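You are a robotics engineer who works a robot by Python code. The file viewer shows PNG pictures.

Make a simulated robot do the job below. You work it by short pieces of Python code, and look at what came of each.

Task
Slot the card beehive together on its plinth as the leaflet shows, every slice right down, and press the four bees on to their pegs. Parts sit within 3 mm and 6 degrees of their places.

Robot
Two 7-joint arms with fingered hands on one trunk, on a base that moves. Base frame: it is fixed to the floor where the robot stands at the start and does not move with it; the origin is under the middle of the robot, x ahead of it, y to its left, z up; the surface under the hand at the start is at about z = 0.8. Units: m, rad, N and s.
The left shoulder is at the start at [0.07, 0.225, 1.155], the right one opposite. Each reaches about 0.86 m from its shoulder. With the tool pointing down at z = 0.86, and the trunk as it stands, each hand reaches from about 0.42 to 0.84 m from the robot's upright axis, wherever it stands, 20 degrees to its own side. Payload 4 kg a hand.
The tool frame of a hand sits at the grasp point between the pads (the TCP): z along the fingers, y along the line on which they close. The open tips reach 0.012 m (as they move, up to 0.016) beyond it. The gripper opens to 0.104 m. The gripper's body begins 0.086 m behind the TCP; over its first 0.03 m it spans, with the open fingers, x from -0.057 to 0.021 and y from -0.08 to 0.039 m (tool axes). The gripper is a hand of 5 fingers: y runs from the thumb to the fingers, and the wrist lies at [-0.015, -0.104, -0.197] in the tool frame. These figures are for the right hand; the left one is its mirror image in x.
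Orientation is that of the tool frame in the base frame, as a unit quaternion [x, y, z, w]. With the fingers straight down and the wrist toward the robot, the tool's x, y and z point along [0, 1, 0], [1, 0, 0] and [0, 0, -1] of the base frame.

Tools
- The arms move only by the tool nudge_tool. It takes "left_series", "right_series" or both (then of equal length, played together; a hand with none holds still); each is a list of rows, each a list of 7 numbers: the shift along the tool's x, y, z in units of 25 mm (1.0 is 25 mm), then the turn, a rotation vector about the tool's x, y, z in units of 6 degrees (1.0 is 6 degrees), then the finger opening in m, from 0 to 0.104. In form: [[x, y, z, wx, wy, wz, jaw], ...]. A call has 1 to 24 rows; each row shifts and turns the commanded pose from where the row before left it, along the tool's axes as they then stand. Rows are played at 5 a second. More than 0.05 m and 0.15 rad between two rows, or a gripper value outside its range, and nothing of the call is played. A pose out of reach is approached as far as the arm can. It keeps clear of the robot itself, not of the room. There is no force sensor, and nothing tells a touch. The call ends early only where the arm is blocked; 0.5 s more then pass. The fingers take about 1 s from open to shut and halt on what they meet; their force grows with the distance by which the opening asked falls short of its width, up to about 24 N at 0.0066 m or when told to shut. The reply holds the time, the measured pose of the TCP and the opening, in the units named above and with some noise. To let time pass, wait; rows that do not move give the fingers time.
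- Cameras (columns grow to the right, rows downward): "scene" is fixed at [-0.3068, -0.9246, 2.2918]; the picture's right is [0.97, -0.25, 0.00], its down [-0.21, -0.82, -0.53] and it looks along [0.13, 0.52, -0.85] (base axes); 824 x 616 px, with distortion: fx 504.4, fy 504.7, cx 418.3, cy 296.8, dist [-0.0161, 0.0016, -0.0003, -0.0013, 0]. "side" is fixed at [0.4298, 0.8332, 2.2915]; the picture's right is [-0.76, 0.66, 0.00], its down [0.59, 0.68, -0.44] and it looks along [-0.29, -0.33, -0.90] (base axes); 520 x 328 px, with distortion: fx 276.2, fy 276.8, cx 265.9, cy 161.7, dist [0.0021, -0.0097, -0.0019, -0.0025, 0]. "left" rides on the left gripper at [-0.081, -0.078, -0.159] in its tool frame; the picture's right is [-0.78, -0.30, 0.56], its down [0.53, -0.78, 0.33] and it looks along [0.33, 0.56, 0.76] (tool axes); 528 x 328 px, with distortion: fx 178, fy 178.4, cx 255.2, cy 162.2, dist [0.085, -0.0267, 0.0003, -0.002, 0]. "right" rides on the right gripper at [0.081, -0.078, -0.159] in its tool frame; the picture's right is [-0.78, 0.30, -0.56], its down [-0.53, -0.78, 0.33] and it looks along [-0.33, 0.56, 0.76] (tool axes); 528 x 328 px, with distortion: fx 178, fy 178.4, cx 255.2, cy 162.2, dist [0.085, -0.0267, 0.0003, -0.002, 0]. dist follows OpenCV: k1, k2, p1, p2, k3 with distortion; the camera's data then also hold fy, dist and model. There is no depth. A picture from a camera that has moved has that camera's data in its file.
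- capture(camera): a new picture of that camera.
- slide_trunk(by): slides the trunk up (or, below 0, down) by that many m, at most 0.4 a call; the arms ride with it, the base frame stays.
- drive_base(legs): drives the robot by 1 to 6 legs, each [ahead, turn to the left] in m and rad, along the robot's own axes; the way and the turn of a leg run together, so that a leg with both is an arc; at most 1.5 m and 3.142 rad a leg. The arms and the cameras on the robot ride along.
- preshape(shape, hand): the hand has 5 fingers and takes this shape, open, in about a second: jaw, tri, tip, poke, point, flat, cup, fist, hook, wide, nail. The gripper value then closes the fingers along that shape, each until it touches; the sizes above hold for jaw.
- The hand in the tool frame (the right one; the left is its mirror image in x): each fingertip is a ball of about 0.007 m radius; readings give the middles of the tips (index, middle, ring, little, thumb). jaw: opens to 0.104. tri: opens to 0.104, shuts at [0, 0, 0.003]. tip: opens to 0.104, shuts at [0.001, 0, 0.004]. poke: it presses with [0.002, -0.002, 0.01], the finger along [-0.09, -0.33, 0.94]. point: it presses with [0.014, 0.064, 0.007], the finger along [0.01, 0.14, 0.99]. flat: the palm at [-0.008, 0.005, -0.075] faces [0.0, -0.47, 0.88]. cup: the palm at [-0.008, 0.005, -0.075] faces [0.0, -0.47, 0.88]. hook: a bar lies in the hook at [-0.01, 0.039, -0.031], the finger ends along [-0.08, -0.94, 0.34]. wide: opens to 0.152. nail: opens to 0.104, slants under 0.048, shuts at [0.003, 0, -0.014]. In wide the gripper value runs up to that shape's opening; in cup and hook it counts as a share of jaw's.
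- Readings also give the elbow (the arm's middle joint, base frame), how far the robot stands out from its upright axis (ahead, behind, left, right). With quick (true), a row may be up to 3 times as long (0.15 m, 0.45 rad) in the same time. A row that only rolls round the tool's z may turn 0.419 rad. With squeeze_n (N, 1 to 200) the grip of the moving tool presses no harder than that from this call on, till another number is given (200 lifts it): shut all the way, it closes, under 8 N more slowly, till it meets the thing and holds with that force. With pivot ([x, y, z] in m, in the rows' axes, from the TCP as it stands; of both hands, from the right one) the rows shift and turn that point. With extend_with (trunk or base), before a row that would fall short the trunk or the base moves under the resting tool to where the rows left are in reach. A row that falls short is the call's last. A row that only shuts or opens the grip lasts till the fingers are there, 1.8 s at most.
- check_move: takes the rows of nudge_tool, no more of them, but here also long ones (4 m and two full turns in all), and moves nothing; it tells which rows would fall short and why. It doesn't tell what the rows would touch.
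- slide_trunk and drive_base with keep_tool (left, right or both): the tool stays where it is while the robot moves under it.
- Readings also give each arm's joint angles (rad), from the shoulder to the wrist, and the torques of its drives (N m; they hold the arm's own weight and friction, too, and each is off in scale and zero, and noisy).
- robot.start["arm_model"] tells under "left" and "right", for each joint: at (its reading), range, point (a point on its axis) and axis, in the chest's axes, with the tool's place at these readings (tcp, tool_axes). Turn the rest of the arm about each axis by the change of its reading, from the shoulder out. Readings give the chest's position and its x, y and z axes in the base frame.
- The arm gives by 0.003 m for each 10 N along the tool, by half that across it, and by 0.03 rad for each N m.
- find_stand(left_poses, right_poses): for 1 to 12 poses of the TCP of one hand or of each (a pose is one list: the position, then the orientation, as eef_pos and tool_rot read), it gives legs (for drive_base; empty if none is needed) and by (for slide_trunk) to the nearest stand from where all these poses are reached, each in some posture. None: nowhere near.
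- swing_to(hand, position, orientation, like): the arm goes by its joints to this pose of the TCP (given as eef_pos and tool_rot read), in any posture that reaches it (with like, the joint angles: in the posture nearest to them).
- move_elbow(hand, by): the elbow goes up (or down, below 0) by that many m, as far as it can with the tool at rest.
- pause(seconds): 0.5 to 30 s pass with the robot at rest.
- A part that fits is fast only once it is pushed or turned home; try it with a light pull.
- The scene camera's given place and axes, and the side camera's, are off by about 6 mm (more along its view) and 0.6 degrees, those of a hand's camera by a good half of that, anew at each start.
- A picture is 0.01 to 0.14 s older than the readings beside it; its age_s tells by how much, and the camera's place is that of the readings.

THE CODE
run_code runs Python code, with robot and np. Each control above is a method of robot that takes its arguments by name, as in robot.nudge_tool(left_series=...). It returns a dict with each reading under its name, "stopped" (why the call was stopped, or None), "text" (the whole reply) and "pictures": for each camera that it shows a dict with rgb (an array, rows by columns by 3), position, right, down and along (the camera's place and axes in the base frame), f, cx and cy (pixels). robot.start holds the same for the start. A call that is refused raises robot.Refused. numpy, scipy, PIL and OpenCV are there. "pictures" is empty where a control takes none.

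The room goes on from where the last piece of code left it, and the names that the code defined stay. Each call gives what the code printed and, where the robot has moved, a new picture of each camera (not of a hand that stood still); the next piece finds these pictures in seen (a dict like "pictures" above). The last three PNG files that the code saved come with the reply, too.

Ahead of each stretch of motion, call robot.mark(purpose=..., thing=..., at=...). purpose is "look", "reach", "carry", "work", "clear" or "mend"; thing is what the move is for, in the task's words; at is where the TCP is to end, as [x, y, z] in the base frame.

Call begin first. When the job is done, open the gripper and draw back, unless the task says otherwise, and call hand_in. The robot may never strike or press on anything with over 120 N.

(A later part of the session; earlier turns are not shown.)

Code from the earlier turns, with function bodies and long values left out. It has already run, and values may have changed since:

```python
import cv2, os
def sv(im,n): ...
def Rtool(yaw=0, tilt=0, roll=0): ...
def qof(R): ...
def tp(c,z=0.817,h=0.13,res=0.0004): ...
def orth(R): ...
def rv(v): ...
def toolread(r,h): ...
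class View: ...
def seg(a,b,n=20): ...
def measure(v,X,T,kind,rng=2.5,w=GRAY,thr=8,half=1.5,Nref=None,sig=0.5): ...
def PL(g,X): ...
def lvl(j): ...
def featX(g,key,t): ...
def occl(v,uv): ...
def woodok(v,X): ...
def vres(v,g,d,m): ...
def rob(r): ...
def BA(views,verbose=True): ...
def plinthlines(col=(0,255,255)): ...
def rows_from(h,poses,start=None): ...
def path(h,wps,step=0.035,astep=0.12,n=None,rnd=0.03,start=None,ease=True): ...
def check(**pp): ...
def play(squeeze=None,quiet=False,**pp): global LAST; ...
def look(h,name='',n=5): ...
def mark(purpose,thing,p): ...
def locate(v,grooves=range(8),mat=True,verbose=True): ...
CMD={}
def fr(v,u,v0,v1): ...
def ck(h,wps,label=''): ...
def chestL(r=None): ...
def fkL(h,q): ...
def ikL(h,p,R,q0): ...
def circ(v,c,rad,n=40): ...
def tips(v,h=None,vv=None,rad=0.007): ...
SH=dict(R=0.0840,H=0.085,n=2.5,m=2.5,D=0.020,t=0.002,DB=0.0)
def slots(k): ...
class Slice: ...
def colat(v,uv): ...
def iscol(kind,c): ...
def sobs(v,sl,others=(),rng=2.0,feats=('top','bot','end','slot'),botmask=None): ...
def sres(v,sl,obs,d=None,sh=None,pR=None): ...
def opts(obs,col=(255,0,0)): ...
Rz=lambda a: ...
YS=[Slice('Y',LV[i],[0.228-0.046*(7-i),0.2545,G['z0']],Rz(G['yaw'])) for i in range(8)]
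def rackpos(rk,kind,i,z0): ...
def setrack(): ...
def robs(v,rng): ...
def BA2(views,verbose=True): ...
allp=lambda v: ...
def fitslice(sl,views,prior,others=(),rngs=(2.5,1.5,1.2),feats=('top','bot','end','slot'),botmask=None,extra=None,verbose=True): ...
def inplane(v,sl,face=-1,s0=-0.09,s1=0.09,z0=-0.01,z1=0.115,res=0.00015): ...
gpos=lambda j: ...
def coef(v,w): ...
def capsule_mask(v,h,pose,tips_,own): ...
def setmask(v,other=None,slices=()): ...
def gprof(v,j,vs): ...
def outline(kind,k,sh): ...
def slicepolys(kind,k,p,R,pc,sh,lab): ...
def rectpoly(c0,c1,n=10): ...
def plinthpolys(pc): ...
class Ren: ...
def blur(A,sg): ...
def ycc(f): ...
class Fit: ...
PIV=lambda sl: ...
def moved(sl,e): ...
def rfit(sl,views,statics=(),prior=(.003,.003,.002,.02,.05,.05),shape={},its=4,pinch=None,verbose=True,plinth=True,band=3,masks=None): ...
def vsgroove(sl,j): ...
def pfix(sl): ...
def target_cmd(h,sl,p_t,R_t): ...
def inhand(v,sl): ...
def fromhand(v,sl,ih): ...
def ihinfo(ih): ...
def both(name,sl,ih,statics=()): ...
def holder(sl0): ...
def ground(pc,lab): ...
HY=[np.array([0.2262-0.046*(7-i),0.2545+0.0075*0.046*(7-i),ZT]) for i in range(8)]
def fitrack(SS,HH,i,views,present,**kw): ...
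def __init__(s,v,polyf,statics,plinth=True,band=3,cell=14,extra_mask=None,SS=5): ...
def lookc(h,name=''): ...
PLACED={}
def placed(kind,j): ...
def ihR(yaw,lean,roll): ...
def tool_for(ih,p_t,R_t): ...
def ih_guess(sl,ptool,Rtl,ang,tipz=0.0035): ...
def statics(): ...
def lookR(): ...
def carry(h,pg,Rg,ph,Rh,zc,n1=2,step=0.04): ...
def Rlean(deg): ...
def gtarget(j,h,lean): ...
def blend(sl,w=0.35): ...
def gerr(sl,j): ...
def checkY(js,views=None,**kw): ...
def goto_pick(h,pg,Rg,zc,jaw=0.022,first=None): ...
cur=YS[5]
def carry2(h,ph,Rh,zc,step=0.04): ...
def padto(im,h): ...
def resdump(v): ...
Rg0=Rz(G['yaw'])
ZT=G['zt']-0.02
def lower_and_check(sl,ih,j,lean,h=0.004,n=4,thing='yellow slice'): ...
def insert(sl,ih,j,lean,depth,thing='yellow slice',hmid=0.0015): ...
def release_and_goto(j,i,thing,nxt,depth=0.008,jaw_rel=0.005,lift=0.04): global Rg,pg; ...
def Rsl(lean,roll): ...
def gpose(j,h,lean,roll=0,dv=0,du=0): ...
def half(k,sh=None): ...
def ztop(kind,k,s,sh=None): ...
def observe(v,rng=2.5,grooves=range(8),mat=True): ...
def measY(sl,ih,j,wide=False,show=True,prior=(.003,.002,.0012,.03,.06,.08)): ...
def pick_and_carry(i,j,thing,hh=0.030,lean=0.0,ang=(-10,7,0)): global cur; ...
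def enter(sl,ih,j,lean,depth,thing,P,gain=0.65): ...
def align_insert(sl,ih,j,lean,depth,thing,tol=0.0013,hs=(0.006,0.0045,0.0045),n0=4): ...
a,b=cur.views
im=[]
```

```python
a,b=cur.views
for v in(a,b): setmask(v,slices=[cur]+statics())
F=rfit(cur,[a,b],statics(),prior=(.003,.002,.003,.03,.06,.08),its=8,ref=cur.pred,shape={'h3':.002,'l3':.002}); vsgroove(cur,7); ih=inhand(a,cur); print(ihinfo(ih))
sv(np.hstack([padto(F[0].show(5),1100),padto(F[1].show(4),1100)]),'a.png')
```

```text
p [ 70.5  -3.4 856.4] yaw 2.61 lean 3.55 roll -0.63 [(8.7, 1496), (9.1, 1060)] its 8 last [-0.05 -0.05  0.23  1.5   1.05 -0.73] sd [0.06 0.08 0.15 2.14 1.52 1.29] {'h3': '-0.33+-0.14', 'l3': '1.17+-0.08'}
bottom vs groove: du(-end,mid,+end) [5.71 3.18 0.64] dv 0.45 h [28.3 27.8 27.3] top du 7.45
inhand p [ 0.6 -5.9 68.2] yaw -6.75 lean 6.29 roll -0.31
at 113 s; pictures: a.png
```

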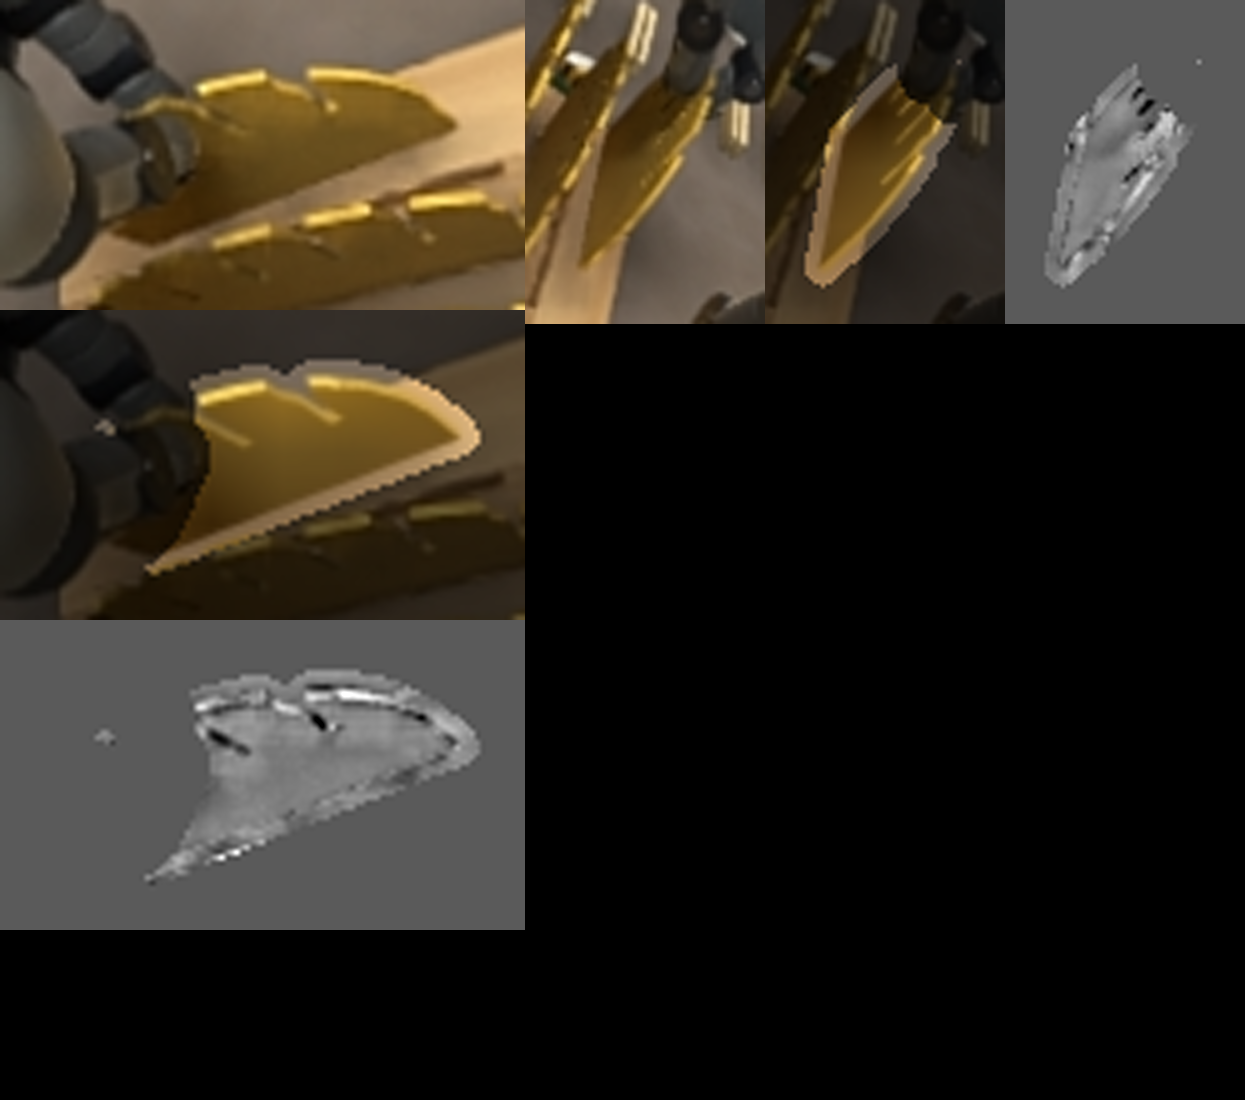

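```python
def step_align(sl,ih,j,lean,h,thing,n=1,gain=1.0):
    roll=np.degrees(0.002/half(sl.k)); dv=0.001
    P=gpose(j,h,lean,roll,dv)
    s2=Slice(sl.kind,sl.k,sl.p.copy(),sl.R.copy()); off=(sl.p-P[0])*[1,1,0]; s2.p=sl.p-(1-gain)*off
    T=target_cmd('left',s2,*P); mark('carry',thing,T[0])
    play(left=path('left',[T],n=n))
    ih=measY(sl,ih,j); ih=blend(sl,0.3); E=gerr(sl,j); E[:,0]-=((P[0]-gpos(j))@Rg0)[0]; print('   resid du',np.round(E[:,0]*1e3,2),'dv %.2f'%((E[1,1]-dv)*1e3))
    return ih,P
ih,P=step_align(cur,ih,7,5.5,0.006,'smallest yellow slice',n=4)
b=cur.views[1]; sv(cv2.resize(b.rgb[60:260,230:430],None,fx=5,fy=5,interpolation=cv2.INTER_CUBIC),'b.png')
```

```text
t 114.5 stopped None
left [ 0.0723 -0.004   0.9024] yaw 6.31 tilt -1.23 roll 2.65 gap 0.0001 q [ 1.76  0.04 -2.01  1.42 -2.02  1.2  -1.49] tq [16.77, 0.68, 5.99, -0.81, -0.7, -0.17, -0.09]
   err mm [0.3 1.1 0. ] deg [-0.12  0.14  0.16]
locate  left 36 rms 0.35 [ 0.24 -0.53 -0.01 -0.39 -0.61 -0.37]
locate  right 51 rms 0.38 [-0.11  0.32 -0.02 -0.1   0.3  -0.46]
pred bottom vs groove: du(-end,mid,+end) [0.52 0.53 0.55] dv 1.63 h [3.4 5.4 7.4] top du 7.03
p [ 68.4  -2.9 833.4] yaw 0.03 lean 5.39 roll 1.94 [(18.2, 1407), (11.0, 902)] its 7 last [ 0.07 -0.03 -0.3  -4.31  3.55 -2.52] sd [0.1  0.11 0.19 2.34 2.44 2.09] {}
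bottom vs groove: du(-end,mid,+end) [1.31 1.07 0.83] dv 0.93 h [3.2 4.8 6.4] top du 7.64
inhand p [-0.2 -5.4 68.8] yaw -6.49 lean 6.35 roll -0.83
   resid du [0.78 0.62 0.46] dv 0.14
at 114 s; pictures: scene, left, side, a.png, b.png
```

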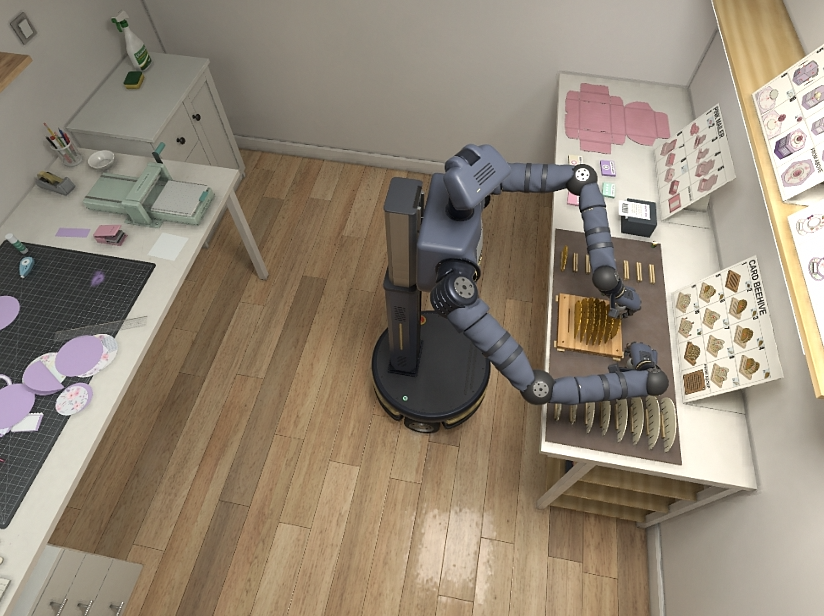

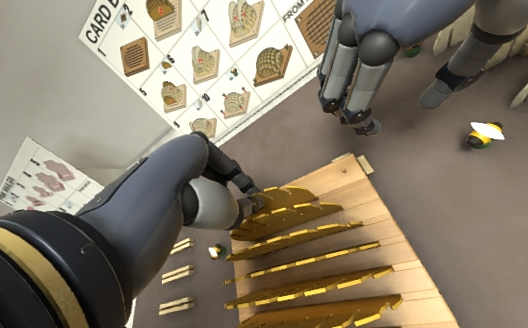

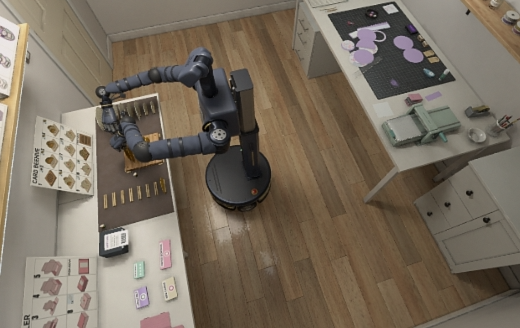

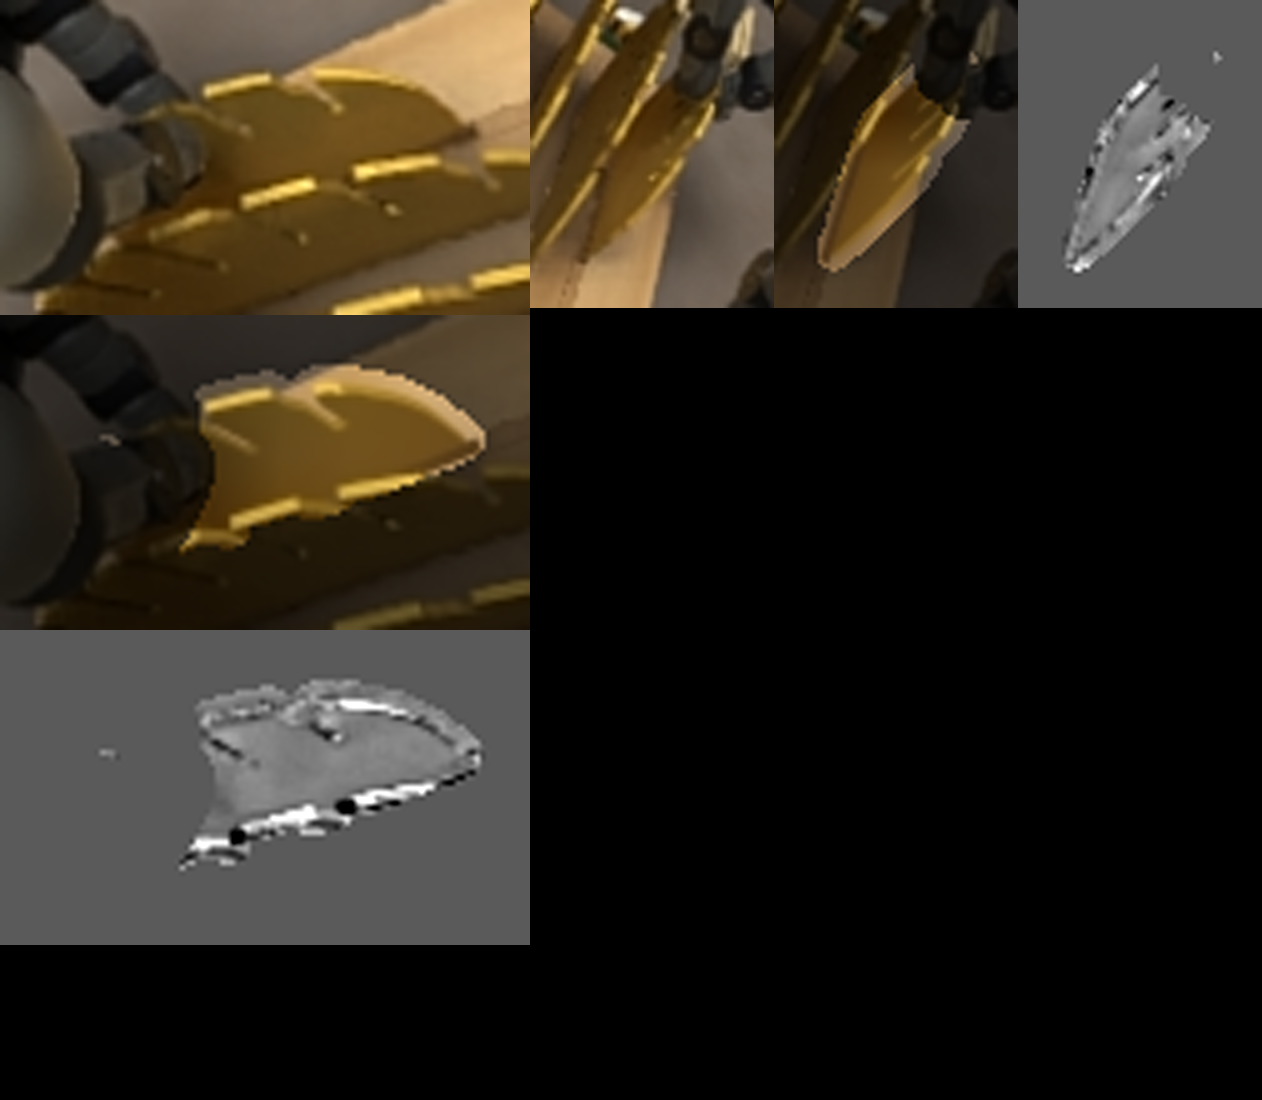

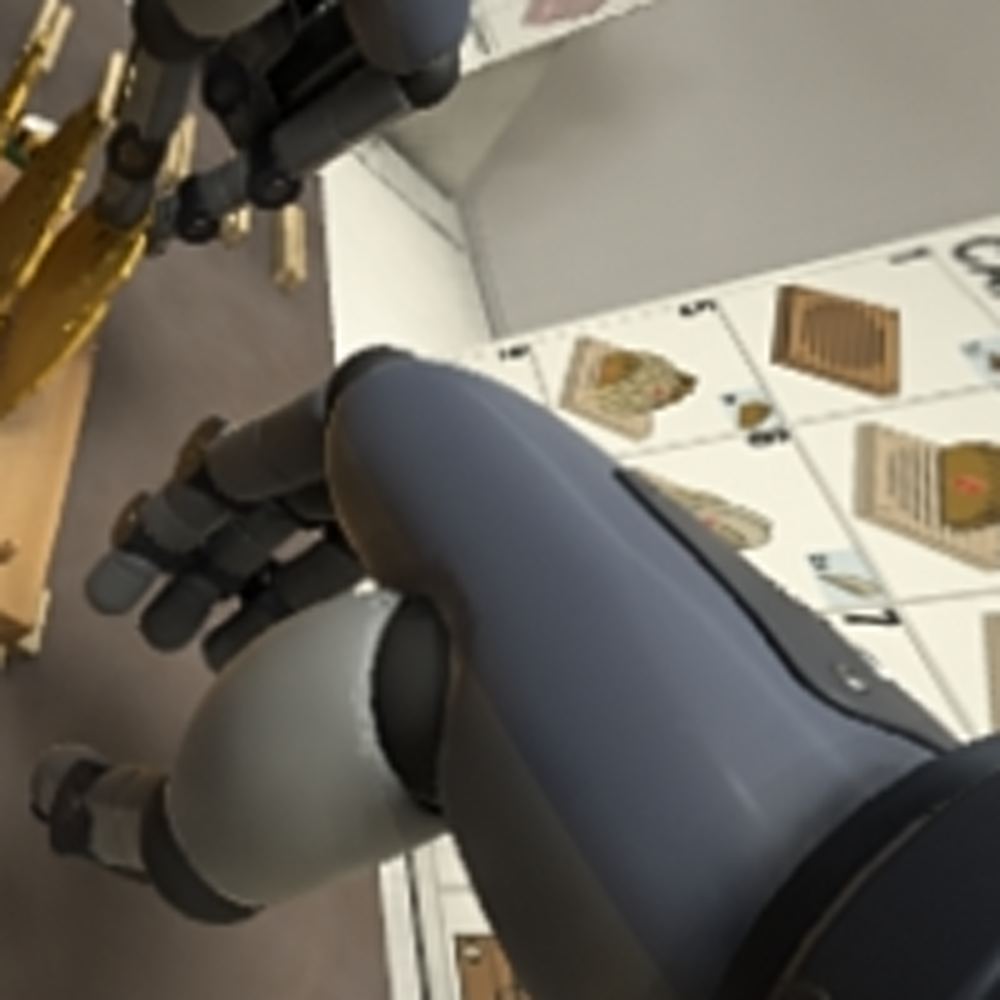

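```python
ih=enter(cur,ih,7,5.5,0.004,'smallest yellow slice',P)
```

```text
t 115.9 stopped None
left [ 0.0708 -0.0055  0.8931] yaw 6.17 tilt -1.01 roll 1.39 gap 0.0001 q [ 1.76  0.05 -2.03  1.44 -2.03  1.16 -1.46] tq [17.16, 1.27, 5.29, -0.32, -0.92, -0.32, 0.01]
   err mm [-0.3 -0.7 -0.3] deg [-0.04  0.09  0.26]
[[-0.0013  0.0054  0.0034]
 [ 0.0006 -0.006   0.0024]]
locate  left 37 rms 0.32 [ 0.15  0.84 -0.14  0.26 -0.13 -0.78]
locate  right 53 rms 0.39 [-0.2   0.39 -0.13 -0.02  0.4  -0.46]
pred bottom vs groove: du(-end,mid,+end) [-1.16 -1.17 -1.18] dv -0.14 h [-4.7 -4.  -3.3] top du 5.44
p [ 67.   -5.3 824.1] yaw -1.34 lean 4.70 roll -0.41 [(16.6, 1182), (15.3, 760)] its 7 last [-0.06 -0.13 -0.04 -2.83  1.23 -0.15] sd [0.08 0.09 0.2  2.75 2.24 1.75] {}
bottom vs groove: du(-end,mid,+end) [-1.06 -0.36  0.35] dv -1.50 h [-4.2 -4.5 -4.9] top du 5.37
inhand p [-1.4 -4.9 69.1] yaw -7.54 lean 5.57 roll -1.96
at 116 s; pictures: scene, left, side, a.png
```

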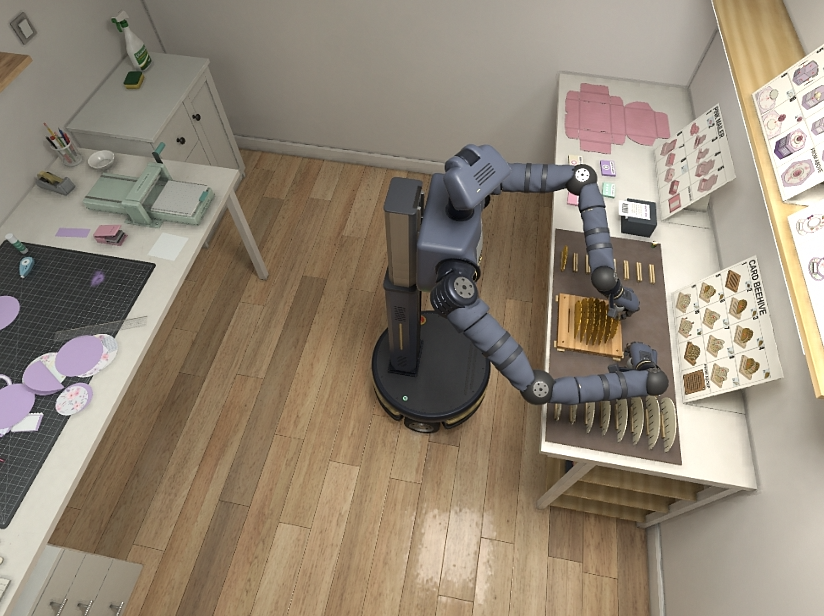

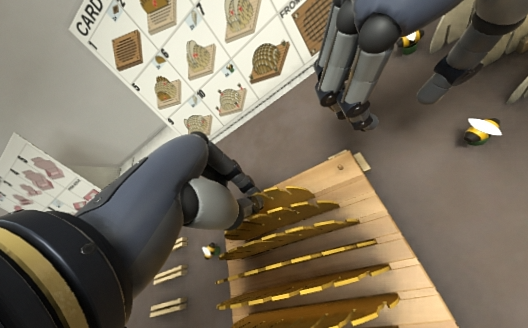

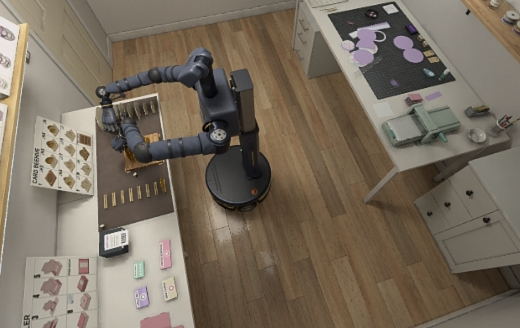

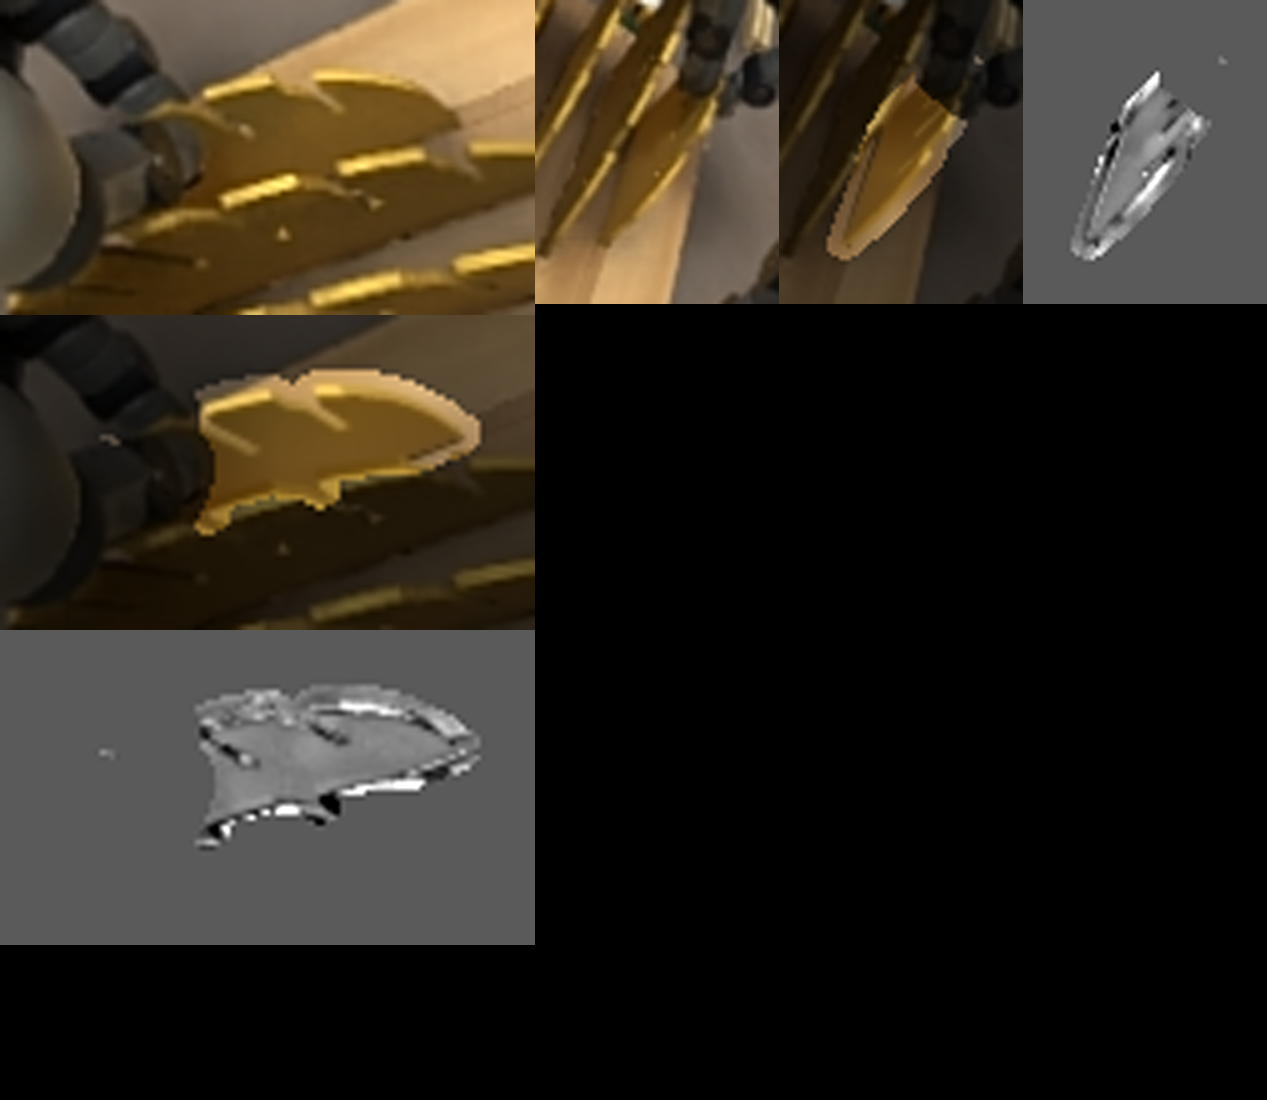

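```python
p,R,_=CMD['left']
mark('clear','smallest yellow slice',p+[0,0,0.012])
play(left=[(p,R,0.005)],quiet=True)
play(left=[(p+[0.0005,0,0.012],R,0.005)])
PLACED[('Y',7)]=placed('Y',7)
views,F=checkY([7]); sv(np.hstack([padto(F[0].show(5),1100),padto(F[1].show(4),1100)]),'a.png')
```

```text
t 118.1 stopped None
left [ 0.07   -0.0052  0.9059] yaw 6.17 tilt -1.01 roll 1.39 gap 0.0028 q [ 1.78  0.06 -2.01  1.44 -2.01  1.18 -1.48] tq [16.75, 1.56, 5.63, -0.06, -0.63, -0.21, -0.07]
   err mm [-1.6 -0.4  0.5] deg [-0.04  0.09  0.26]
locate  left 42 rms 0.45 [ 0.82 -0.15 -0.23 -0.17 -0.07 -0.44]
locate  right 53 rms 0.47 [ 0.22  0.27  0.14  0.4   0.88 -0.24]
p [ 64.6  -4.9 814.1] yaw -1.38 lean 2.49 roll -0.92 [(16.9, 893), (16.1, 753)] its 7 last [-0.1  -0.15  0.18  1.8   0.12  0.02] sd [0.09 0.12 0.2  3.   2.7  2.21] {}
bottom vs groove: du(-end,mid,+end) [-3.5  -2.76 -2.03] dv -1.11 h [-13.8 -14.6 -15.3] top du 0.29
at 118 s; pictures: scene, left, side, a.png
```

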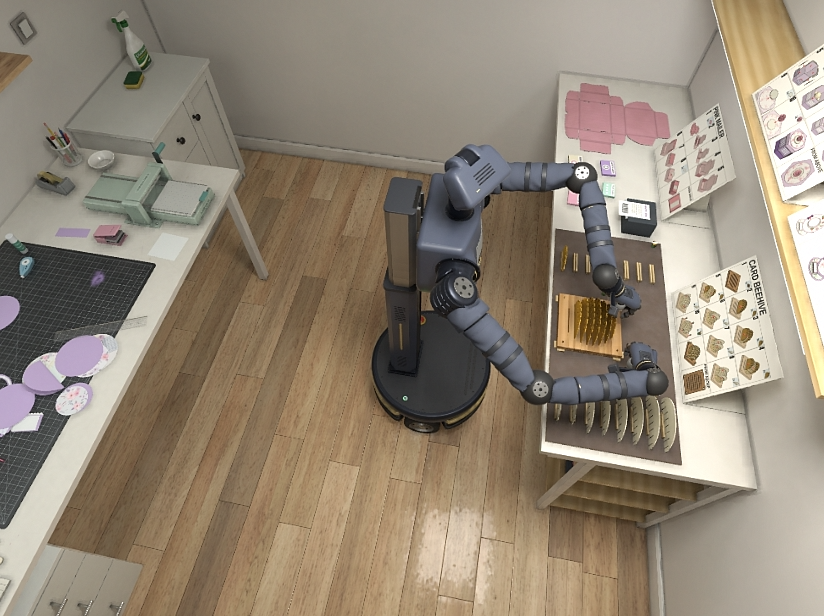

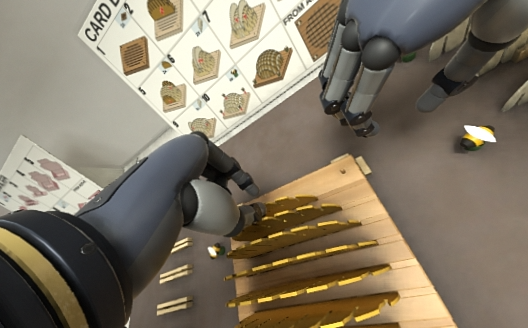

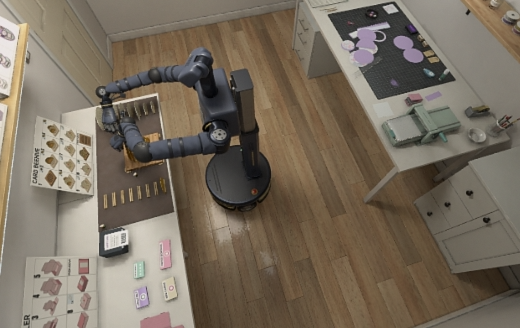

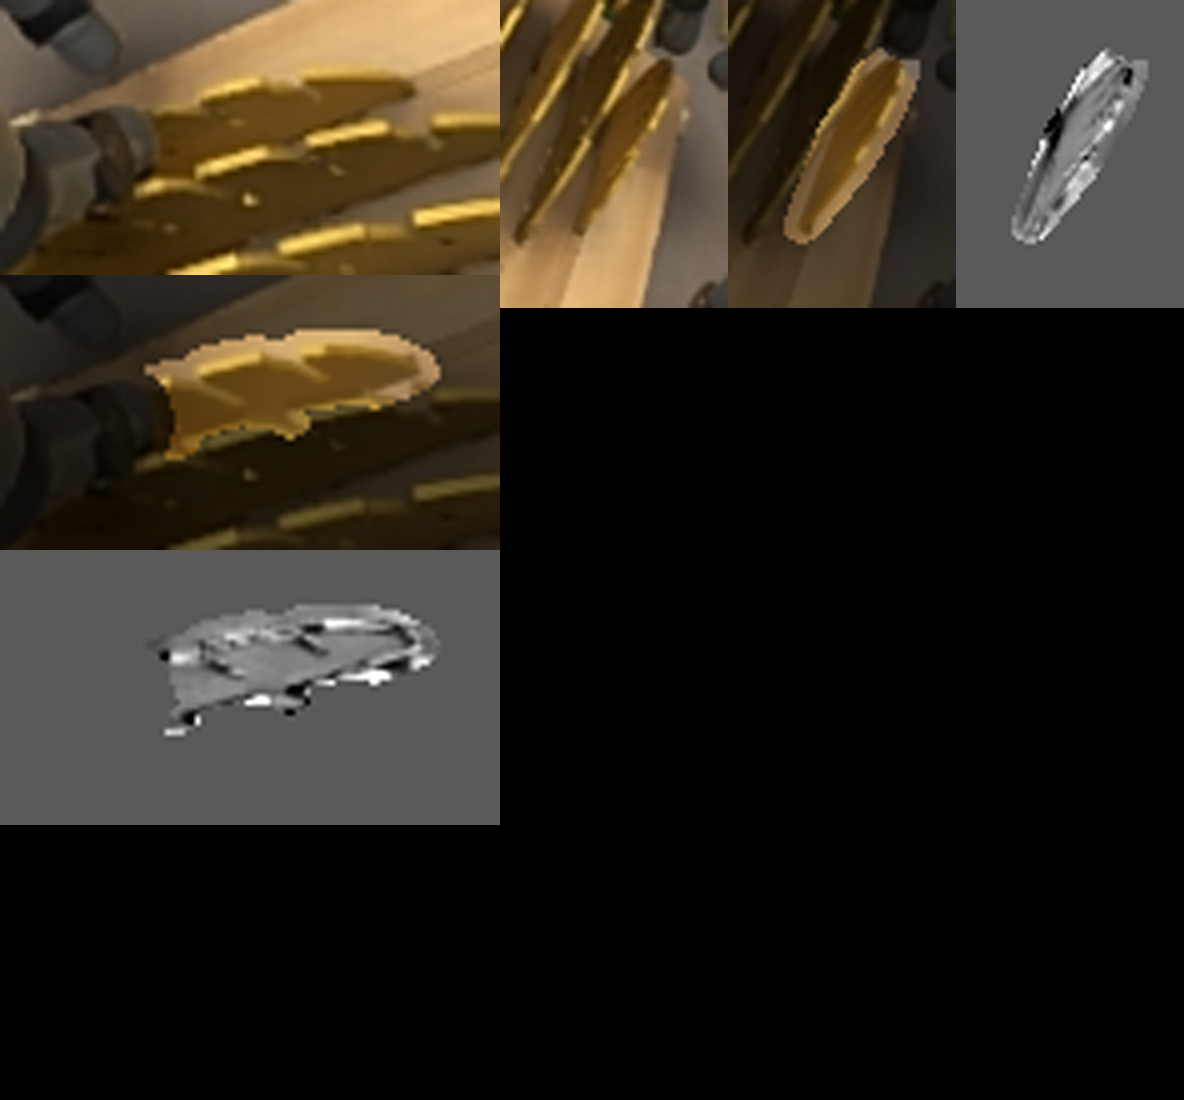

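```python
p,R,_=CMD['left']
i=0; depth=0.007
top=YS[i].X(('top',0),[0])[0]
pg=np.array([top[0]+0.001,top[1]+0.0010,ZT+float(ztop('Y',3,0))-depth+0.0035]); Rg=Rtool(-0.5)
pl=path('left',[([p[0]+0.002,p[1],0.952],R,0.010),([pg[0],pg[1],0.945],Rg,0.024),(pg,Rg,0.022)],step=0.035,rnd=0.015)
print(len(pl)); print(check(left=pl))
```

```text
16
every row is in reach
left fingertips at the last pose, as now bent (base frame): [[0.498, 0.017, 0.87], [0.491, 0.031, 0.934], [0.497, 0.046, 0.941], [0.501, 0.057, 0.945], [0.478, 0.027, 0.871]]
{'stopped': None, 'text': 'every row is in reach\nleft fingertips at the last pose, as now bent (base frame): [[0.498, 0.017, 0.87], [0.491, 0.031, 0.934], [0.497, 0.046, 0.941], [0.501, 0.057, 0.945], [0.478, 0.027, 0.871]]', 'every row is in reach': '', 'left fingertips at the last pose, as now bent (base frame)': [[0.498, 0.017, 0.87], [0.491, 0.031, 0.934], [0.497, 0.046, 0.941], [0.501, 0.057, 0.945], [0.478, 0.027, 0.871]], 'pictures': {}}
at 118 s; pictures: scene, side
```

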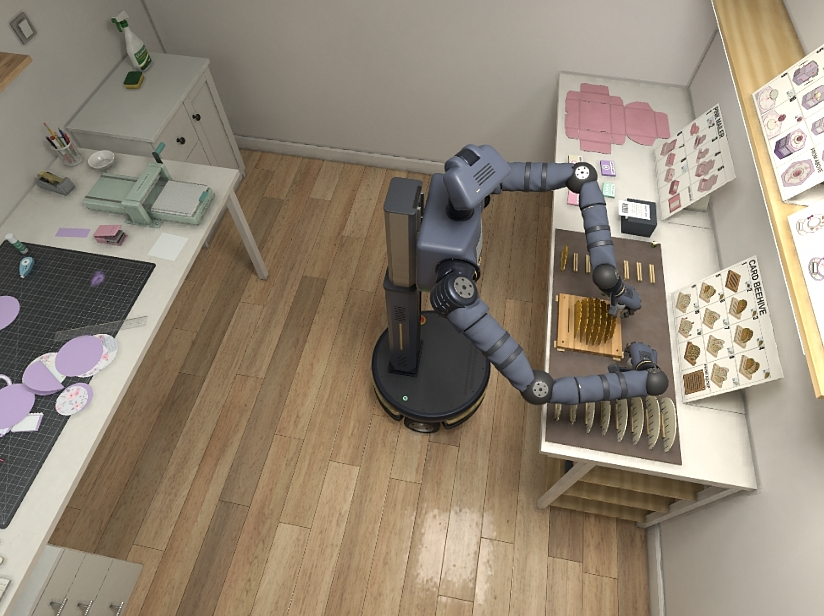

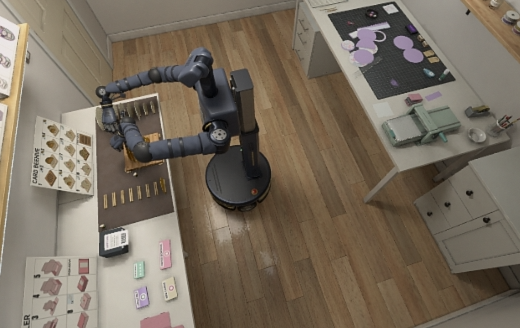

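```python
mark('reach','smallest yellow slice, twin',pg); r=play(left=pl)
v=lookc('left'); print('tool',v.tool()[0])
F=fitrack(YS,HY,0,[v],[0],coarse=2)
b=lookR(); setmask(b,slices=statics()); locate(b)
_,F2=checkY([6,7],[b]); sv(np.hstack([padto(F[0].show(4),1100),padto(F2[0].show(5),1100)]),'a.png')
```

```text
t 121.8 stopped None
left [-0.0945  0.2574  0.8745] yaw -0.24 tilt -0.10 roll -0.06 gap 0.0198 q [ 1.81  1.08 -2.17  2.37 -2.48  1.13 -1.57] tq [9.62, -1.52, 5.45, 2.72, -0.96, -0.34, 0.0]
   err mm [-0.8 -0.5 -0.4] deg [-0.06 -0.1   0.26]
tool [-0.094   0.2578  0.8748]
p [-93.2 258.2 810.6] yaw -1.67 lean -2.35 roll 0.11 [(14.7, 1420)] its 7 last [-0.02  0.03 -0.27 -0.09  3.61  1.76] sd [0.09 0.1  0.2  1.62 2.01 1.63] {}
   top [-0.096   0.2581  0.8804]
locate  right 54 rms 0.50 [ 0.56  0.33 -0.02  0.48  0.68 -0.28]
p [ 47.6  -6.4 819.3] yaw -0.63 lean -1.19 roll 2.01 [(20.6, 1191)] its 7 last [-0.02 -0.05  0.03 -0.42  0.31 -0.09] sd [0.06 0.12 0.13 1.84 1.44 0.86] {}
bottom vs groove: du(-end,mid,+end) [0.09 0.25 0.42] dv -2.74 h [-11.7  -9.3  -7. ] top du -1.63
p [ 59.1  -8.  813.2] yaw -1.85 lean 7.63 roll -2.47 [(15.9, 826)] its 7 last [-0.1  -0.33  0.07 -2.24  1.35  0.64] sd [0.1  0.25 0.24 3.89 3.91 2.17] {}
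bottom vs groove: du(-end,mid,+end) [-9.04 -8.16 -7.28] dv -4.23 h [-13.5 -15.5 -17.5] top du 1.17
at 122 s; pictures: scene, left, side, a.png
```

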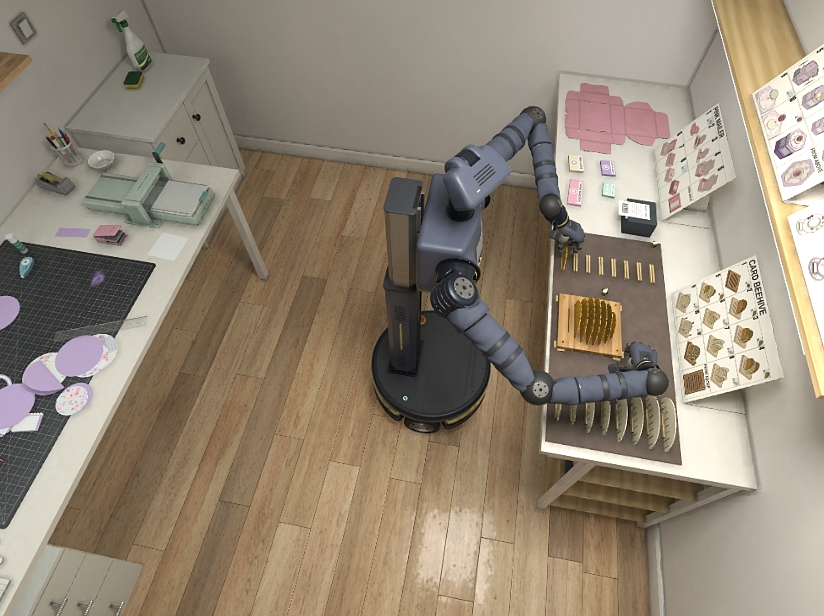

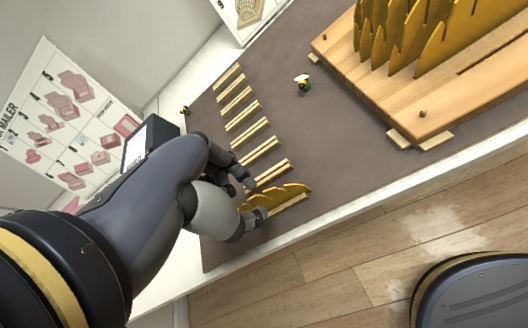

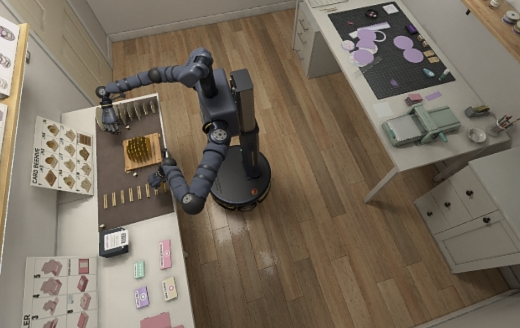

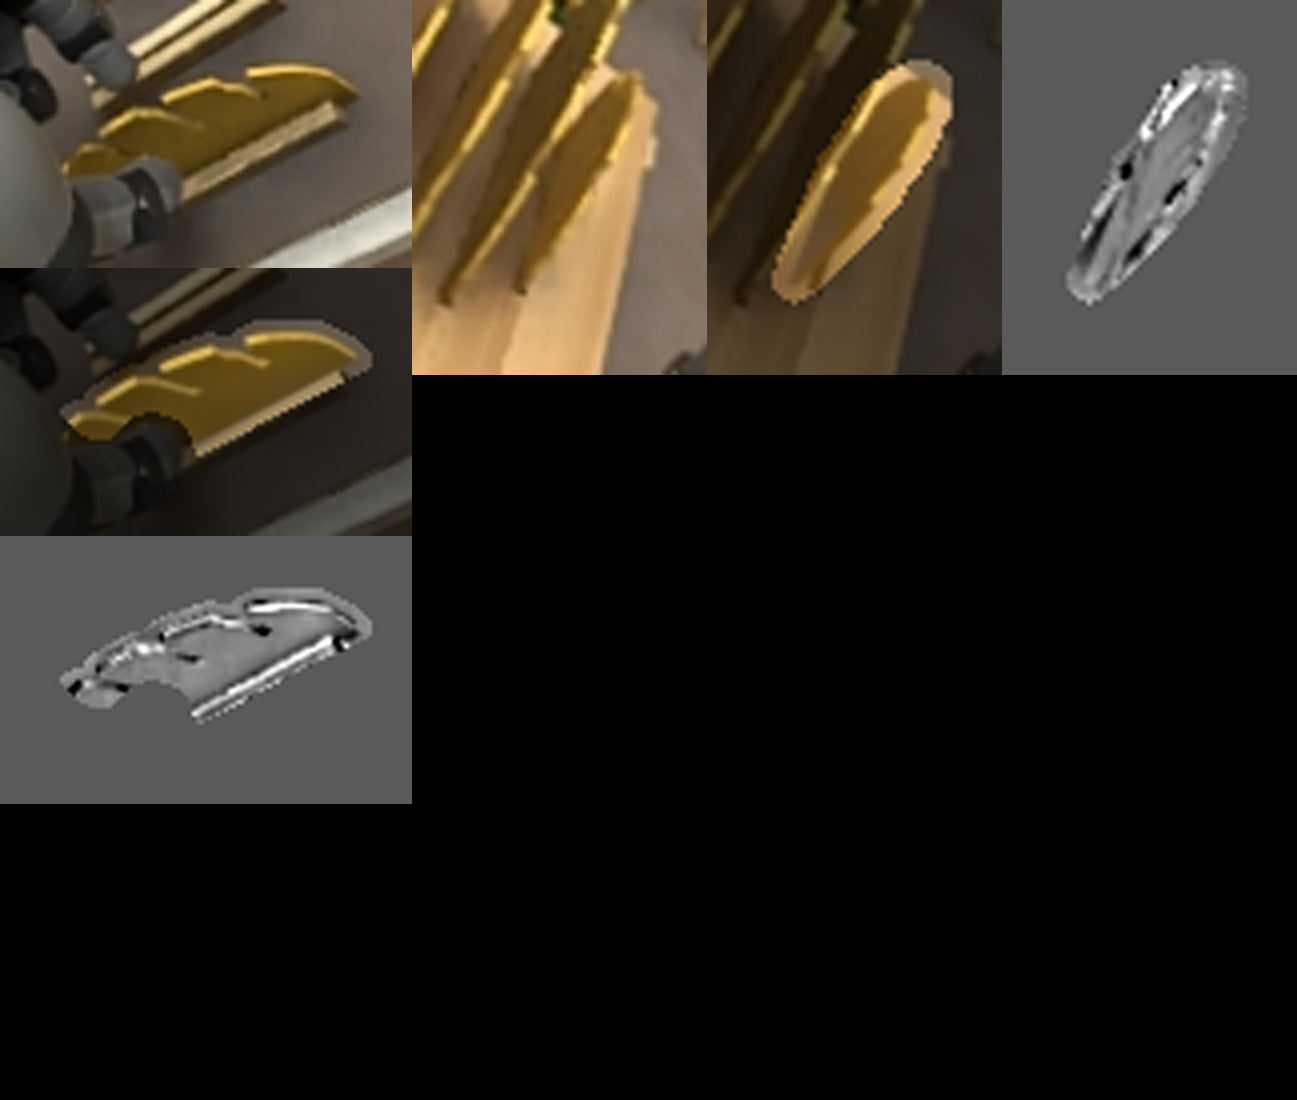

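```python
for j in(6,7): PLACED[('Y',j)]=placed('Y',j)
ih=pick_and_carry(0,0,'smallest yellow slice, twin',hh=0.03,lean=-2.0,ang=(-9,6.5,0))
```

```text
[[-0.0016  0.004   0.0038]
 [-0.0006 -0.009   0.0025]]
t 126.7 stopped None
left [-0.0737 -0.0027  0.9232] yaw 8.95 tilt -8.38 roll -1.51 gap 0.0001 q [ 1.84  0.08 -1.97  2.02 -2.18  1.53 -0.92] tq [14.33, 1.2, 5.71, 0.21, -0.94, 0.12, -0.09]
   err mm [ 0.7 -0.   0.3] deg [-0.17 -0.01  0.27]
[[-0.0021  0.0022  0.0036]
 [-0.0003 -0.0087  0.0019]]
locate  left 60 rms 0.35 [-0.14 -0.16 -0.05 -0.05  0.97  0.33]
locate  right 41 rms 0.51 [ 0.5   0.35  0.    0.25  0.68 -0.89]
pred bottom vs groove: du(-end,mid,+end) [0.7  0.52 0.34] dv -0.92 h [29.8 29.7 29.6] top du -1.79
p [-70.4  -3.7 856.5] yaw 0.10 lean -3.22 roll -0.84 [(9.3, 1339), (12.3, 1945)] its 5 last [-0.01 -0.   -0.05 -0.39  0.55  0.03] sd [0.04 0.04 0.07 1.41 0.95 1.12] {}
bottom vs groove: du(-end,mid,+end) [2.76 2.35 1.94] dv -0.94 h [28.5 27.9 27.2] top du -1.58
inhand p [ 0.9 -6.3 65.9] yaw -8.68 lean 5.18 roll -0.65
at 127 s; pictures: scene, left, side, a.png
```

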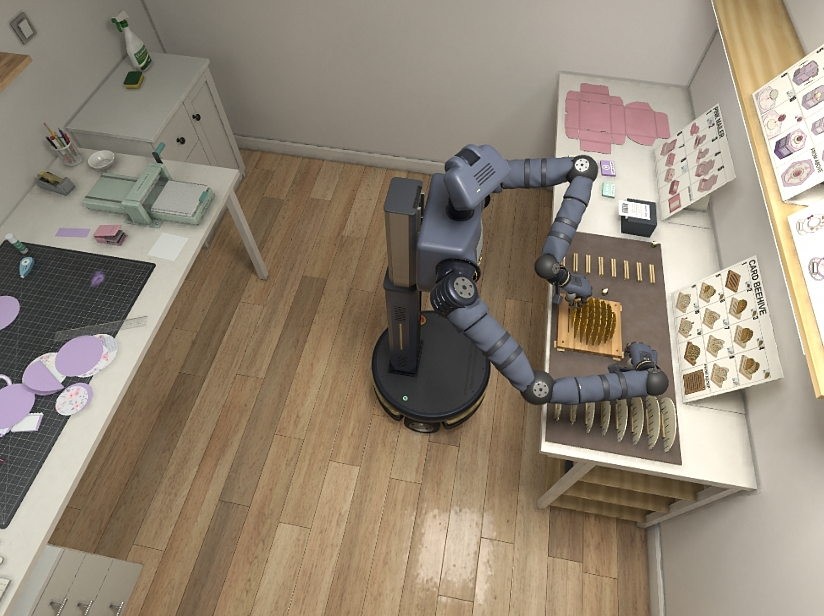

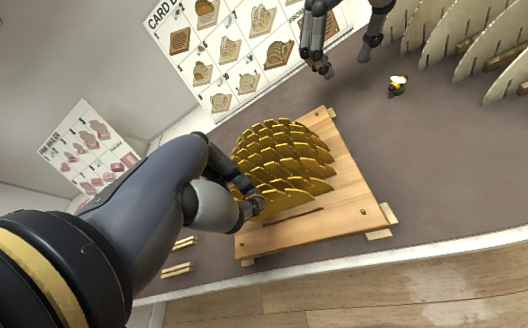

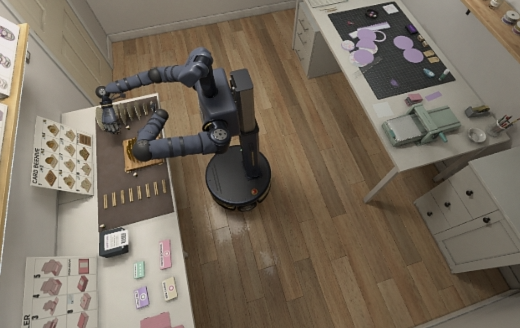

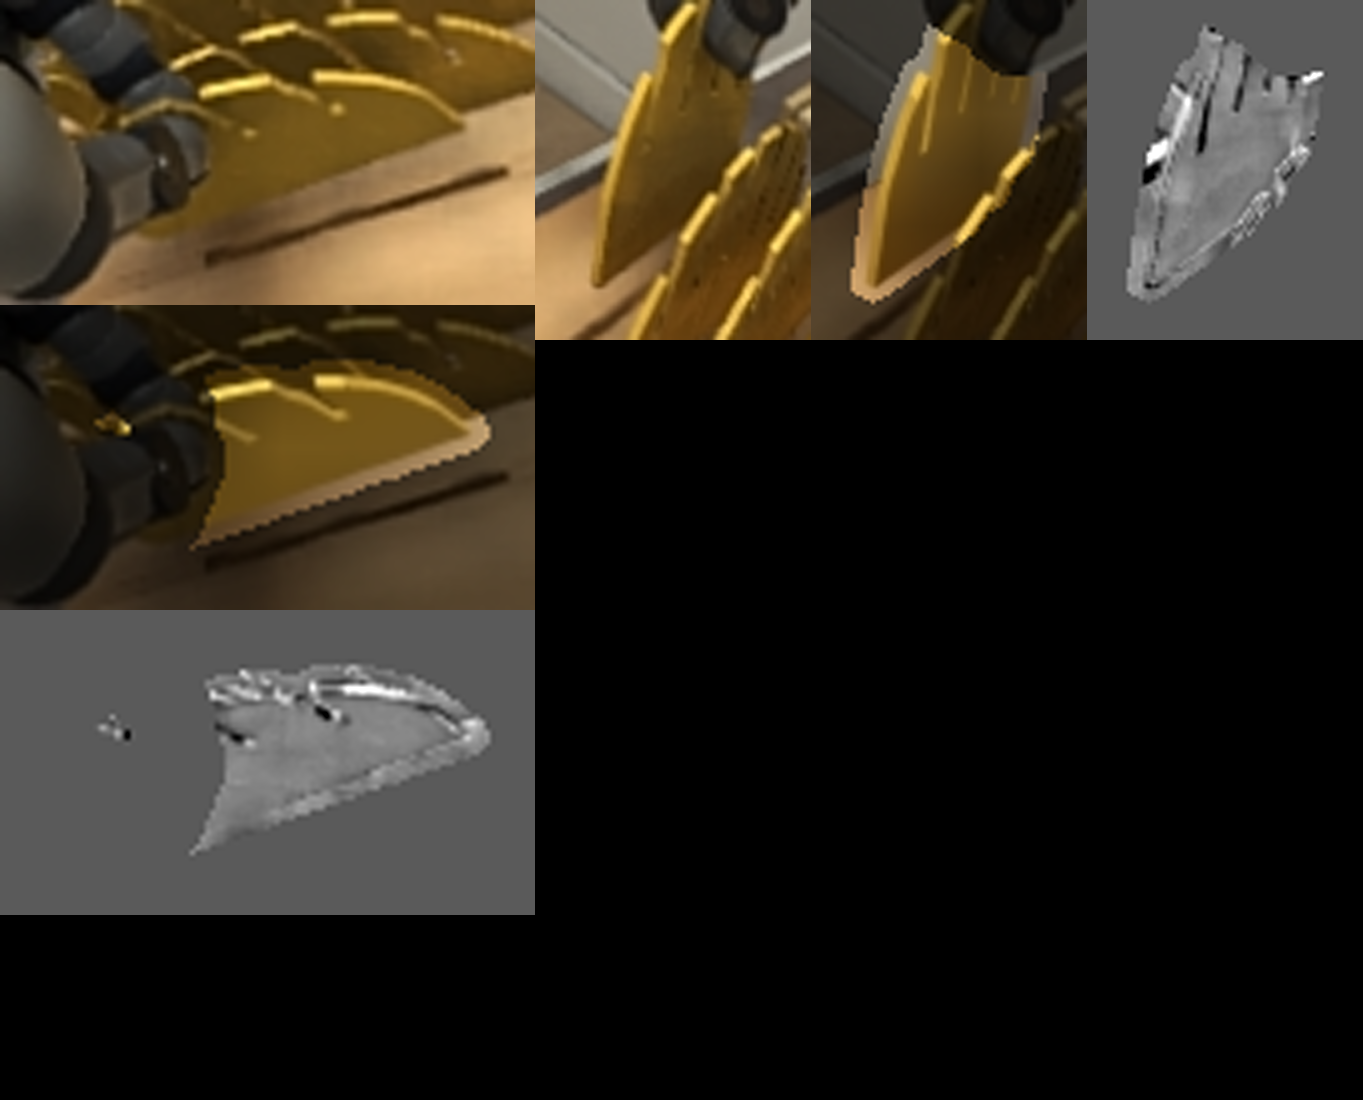

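```python
a,b=cur.views
def checkC(js,views,kind='Y',extra=()):
    out=[]
    for j in js:
        s=PLACED[(kind,j)]=placed(kind,j); s.p[2]+=0.0012
        F=rfit(s,views,[o for o in statics() if o is not s]+list(extra),prior=(.0003,.0003,.004,.002,.03,.02),coarse=0,its=6,verbose=False); print(j,end=' '); vsgroove(s,j); out.append(F)
    return out
Fs=checkC([1,2,3,4,5,6,7],[a,b],extra=[cur])
def ov(v,sls,sc=4,box=None,face=0,col=(255,0,0)):
    if box is None:
        P=np.vstack([v.P(s.lines(face=0,sl=False)[0][0]) for s in sls]); box=[*(P.min(0)-15).astype(int),*(P.max(0)+15).astype(int)]
    x0,y0,x1,y1=box; x0=max(x0,0);y0=max(y0,0)
    im=cv2.resize(v.rgb[y0:y1,x0:x1],None,fx=sc,fy=sc,interpolation=cv2.INTER_CUBIC).copy(); raw=im.copy()
    for s in sls:
        P=(v.P(s.lines(face=face,sl=False)[0][0])-[x0,y0]+0.5)*sc-0.5
        cv2.polylines(im,[(P*16).round().astype(np.int32)],True,col,1,cv2.LINE_AA,4)
    return raw,im
r_,i_=ov(b,[PLACED[('Y',j)] for j in range(1,8)],4); sv(np.hstack([r_,i_]),'a.png')
r_,i_=ov(a,[PLACED[('Y',j)] for j in range(1,8)],6); sv(np.hstack([r_,i_]),'b.png')
```

```text
1 bottom vs groove: du(-end,mid,+end) [-0.65 -0.86 -1.08] dv -0.40 h [-14.1 -13.9 -13.7] top du 0.20
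2 bottom vs groove: du(-end,mid,+end) [-0.56 -0.69 -0.83] dv -0.33 h [-14.  -13.9 -13.8] top du 0.18
3 bottom vs groove: du(-end,mid,+end) [-0.19 -0.3  -0.4 ] dv -0.45 h [-14.3 -14.5 -14.7] top du 0.23
4 bottom vs groove: du(-end,mid,+end) [-0.08 -0.2  -0.33] dv -0.03 h [-14.3 -14.4 -14.5] top du 0.38
5 bottom vs groove: du(-end,mid,+end) [0.3  0.36 0.41] dv 0.40 h [-14.3 -14.3 -14.4] top du 0.57
6 bottom vs groove: du(-end,mid,+end) [0.27 0.46 0.65] dv -1.20 h [-12.9 -12.9 -12.9] top du -0.81
7 bottom vs groove: du(-end,mid,+end) [0.06 0.37 0.69] dv -0.24 h [-14.8 -14.7 -14.6] top du 0.20
at 127 s; pictures: a.png, b.png
```

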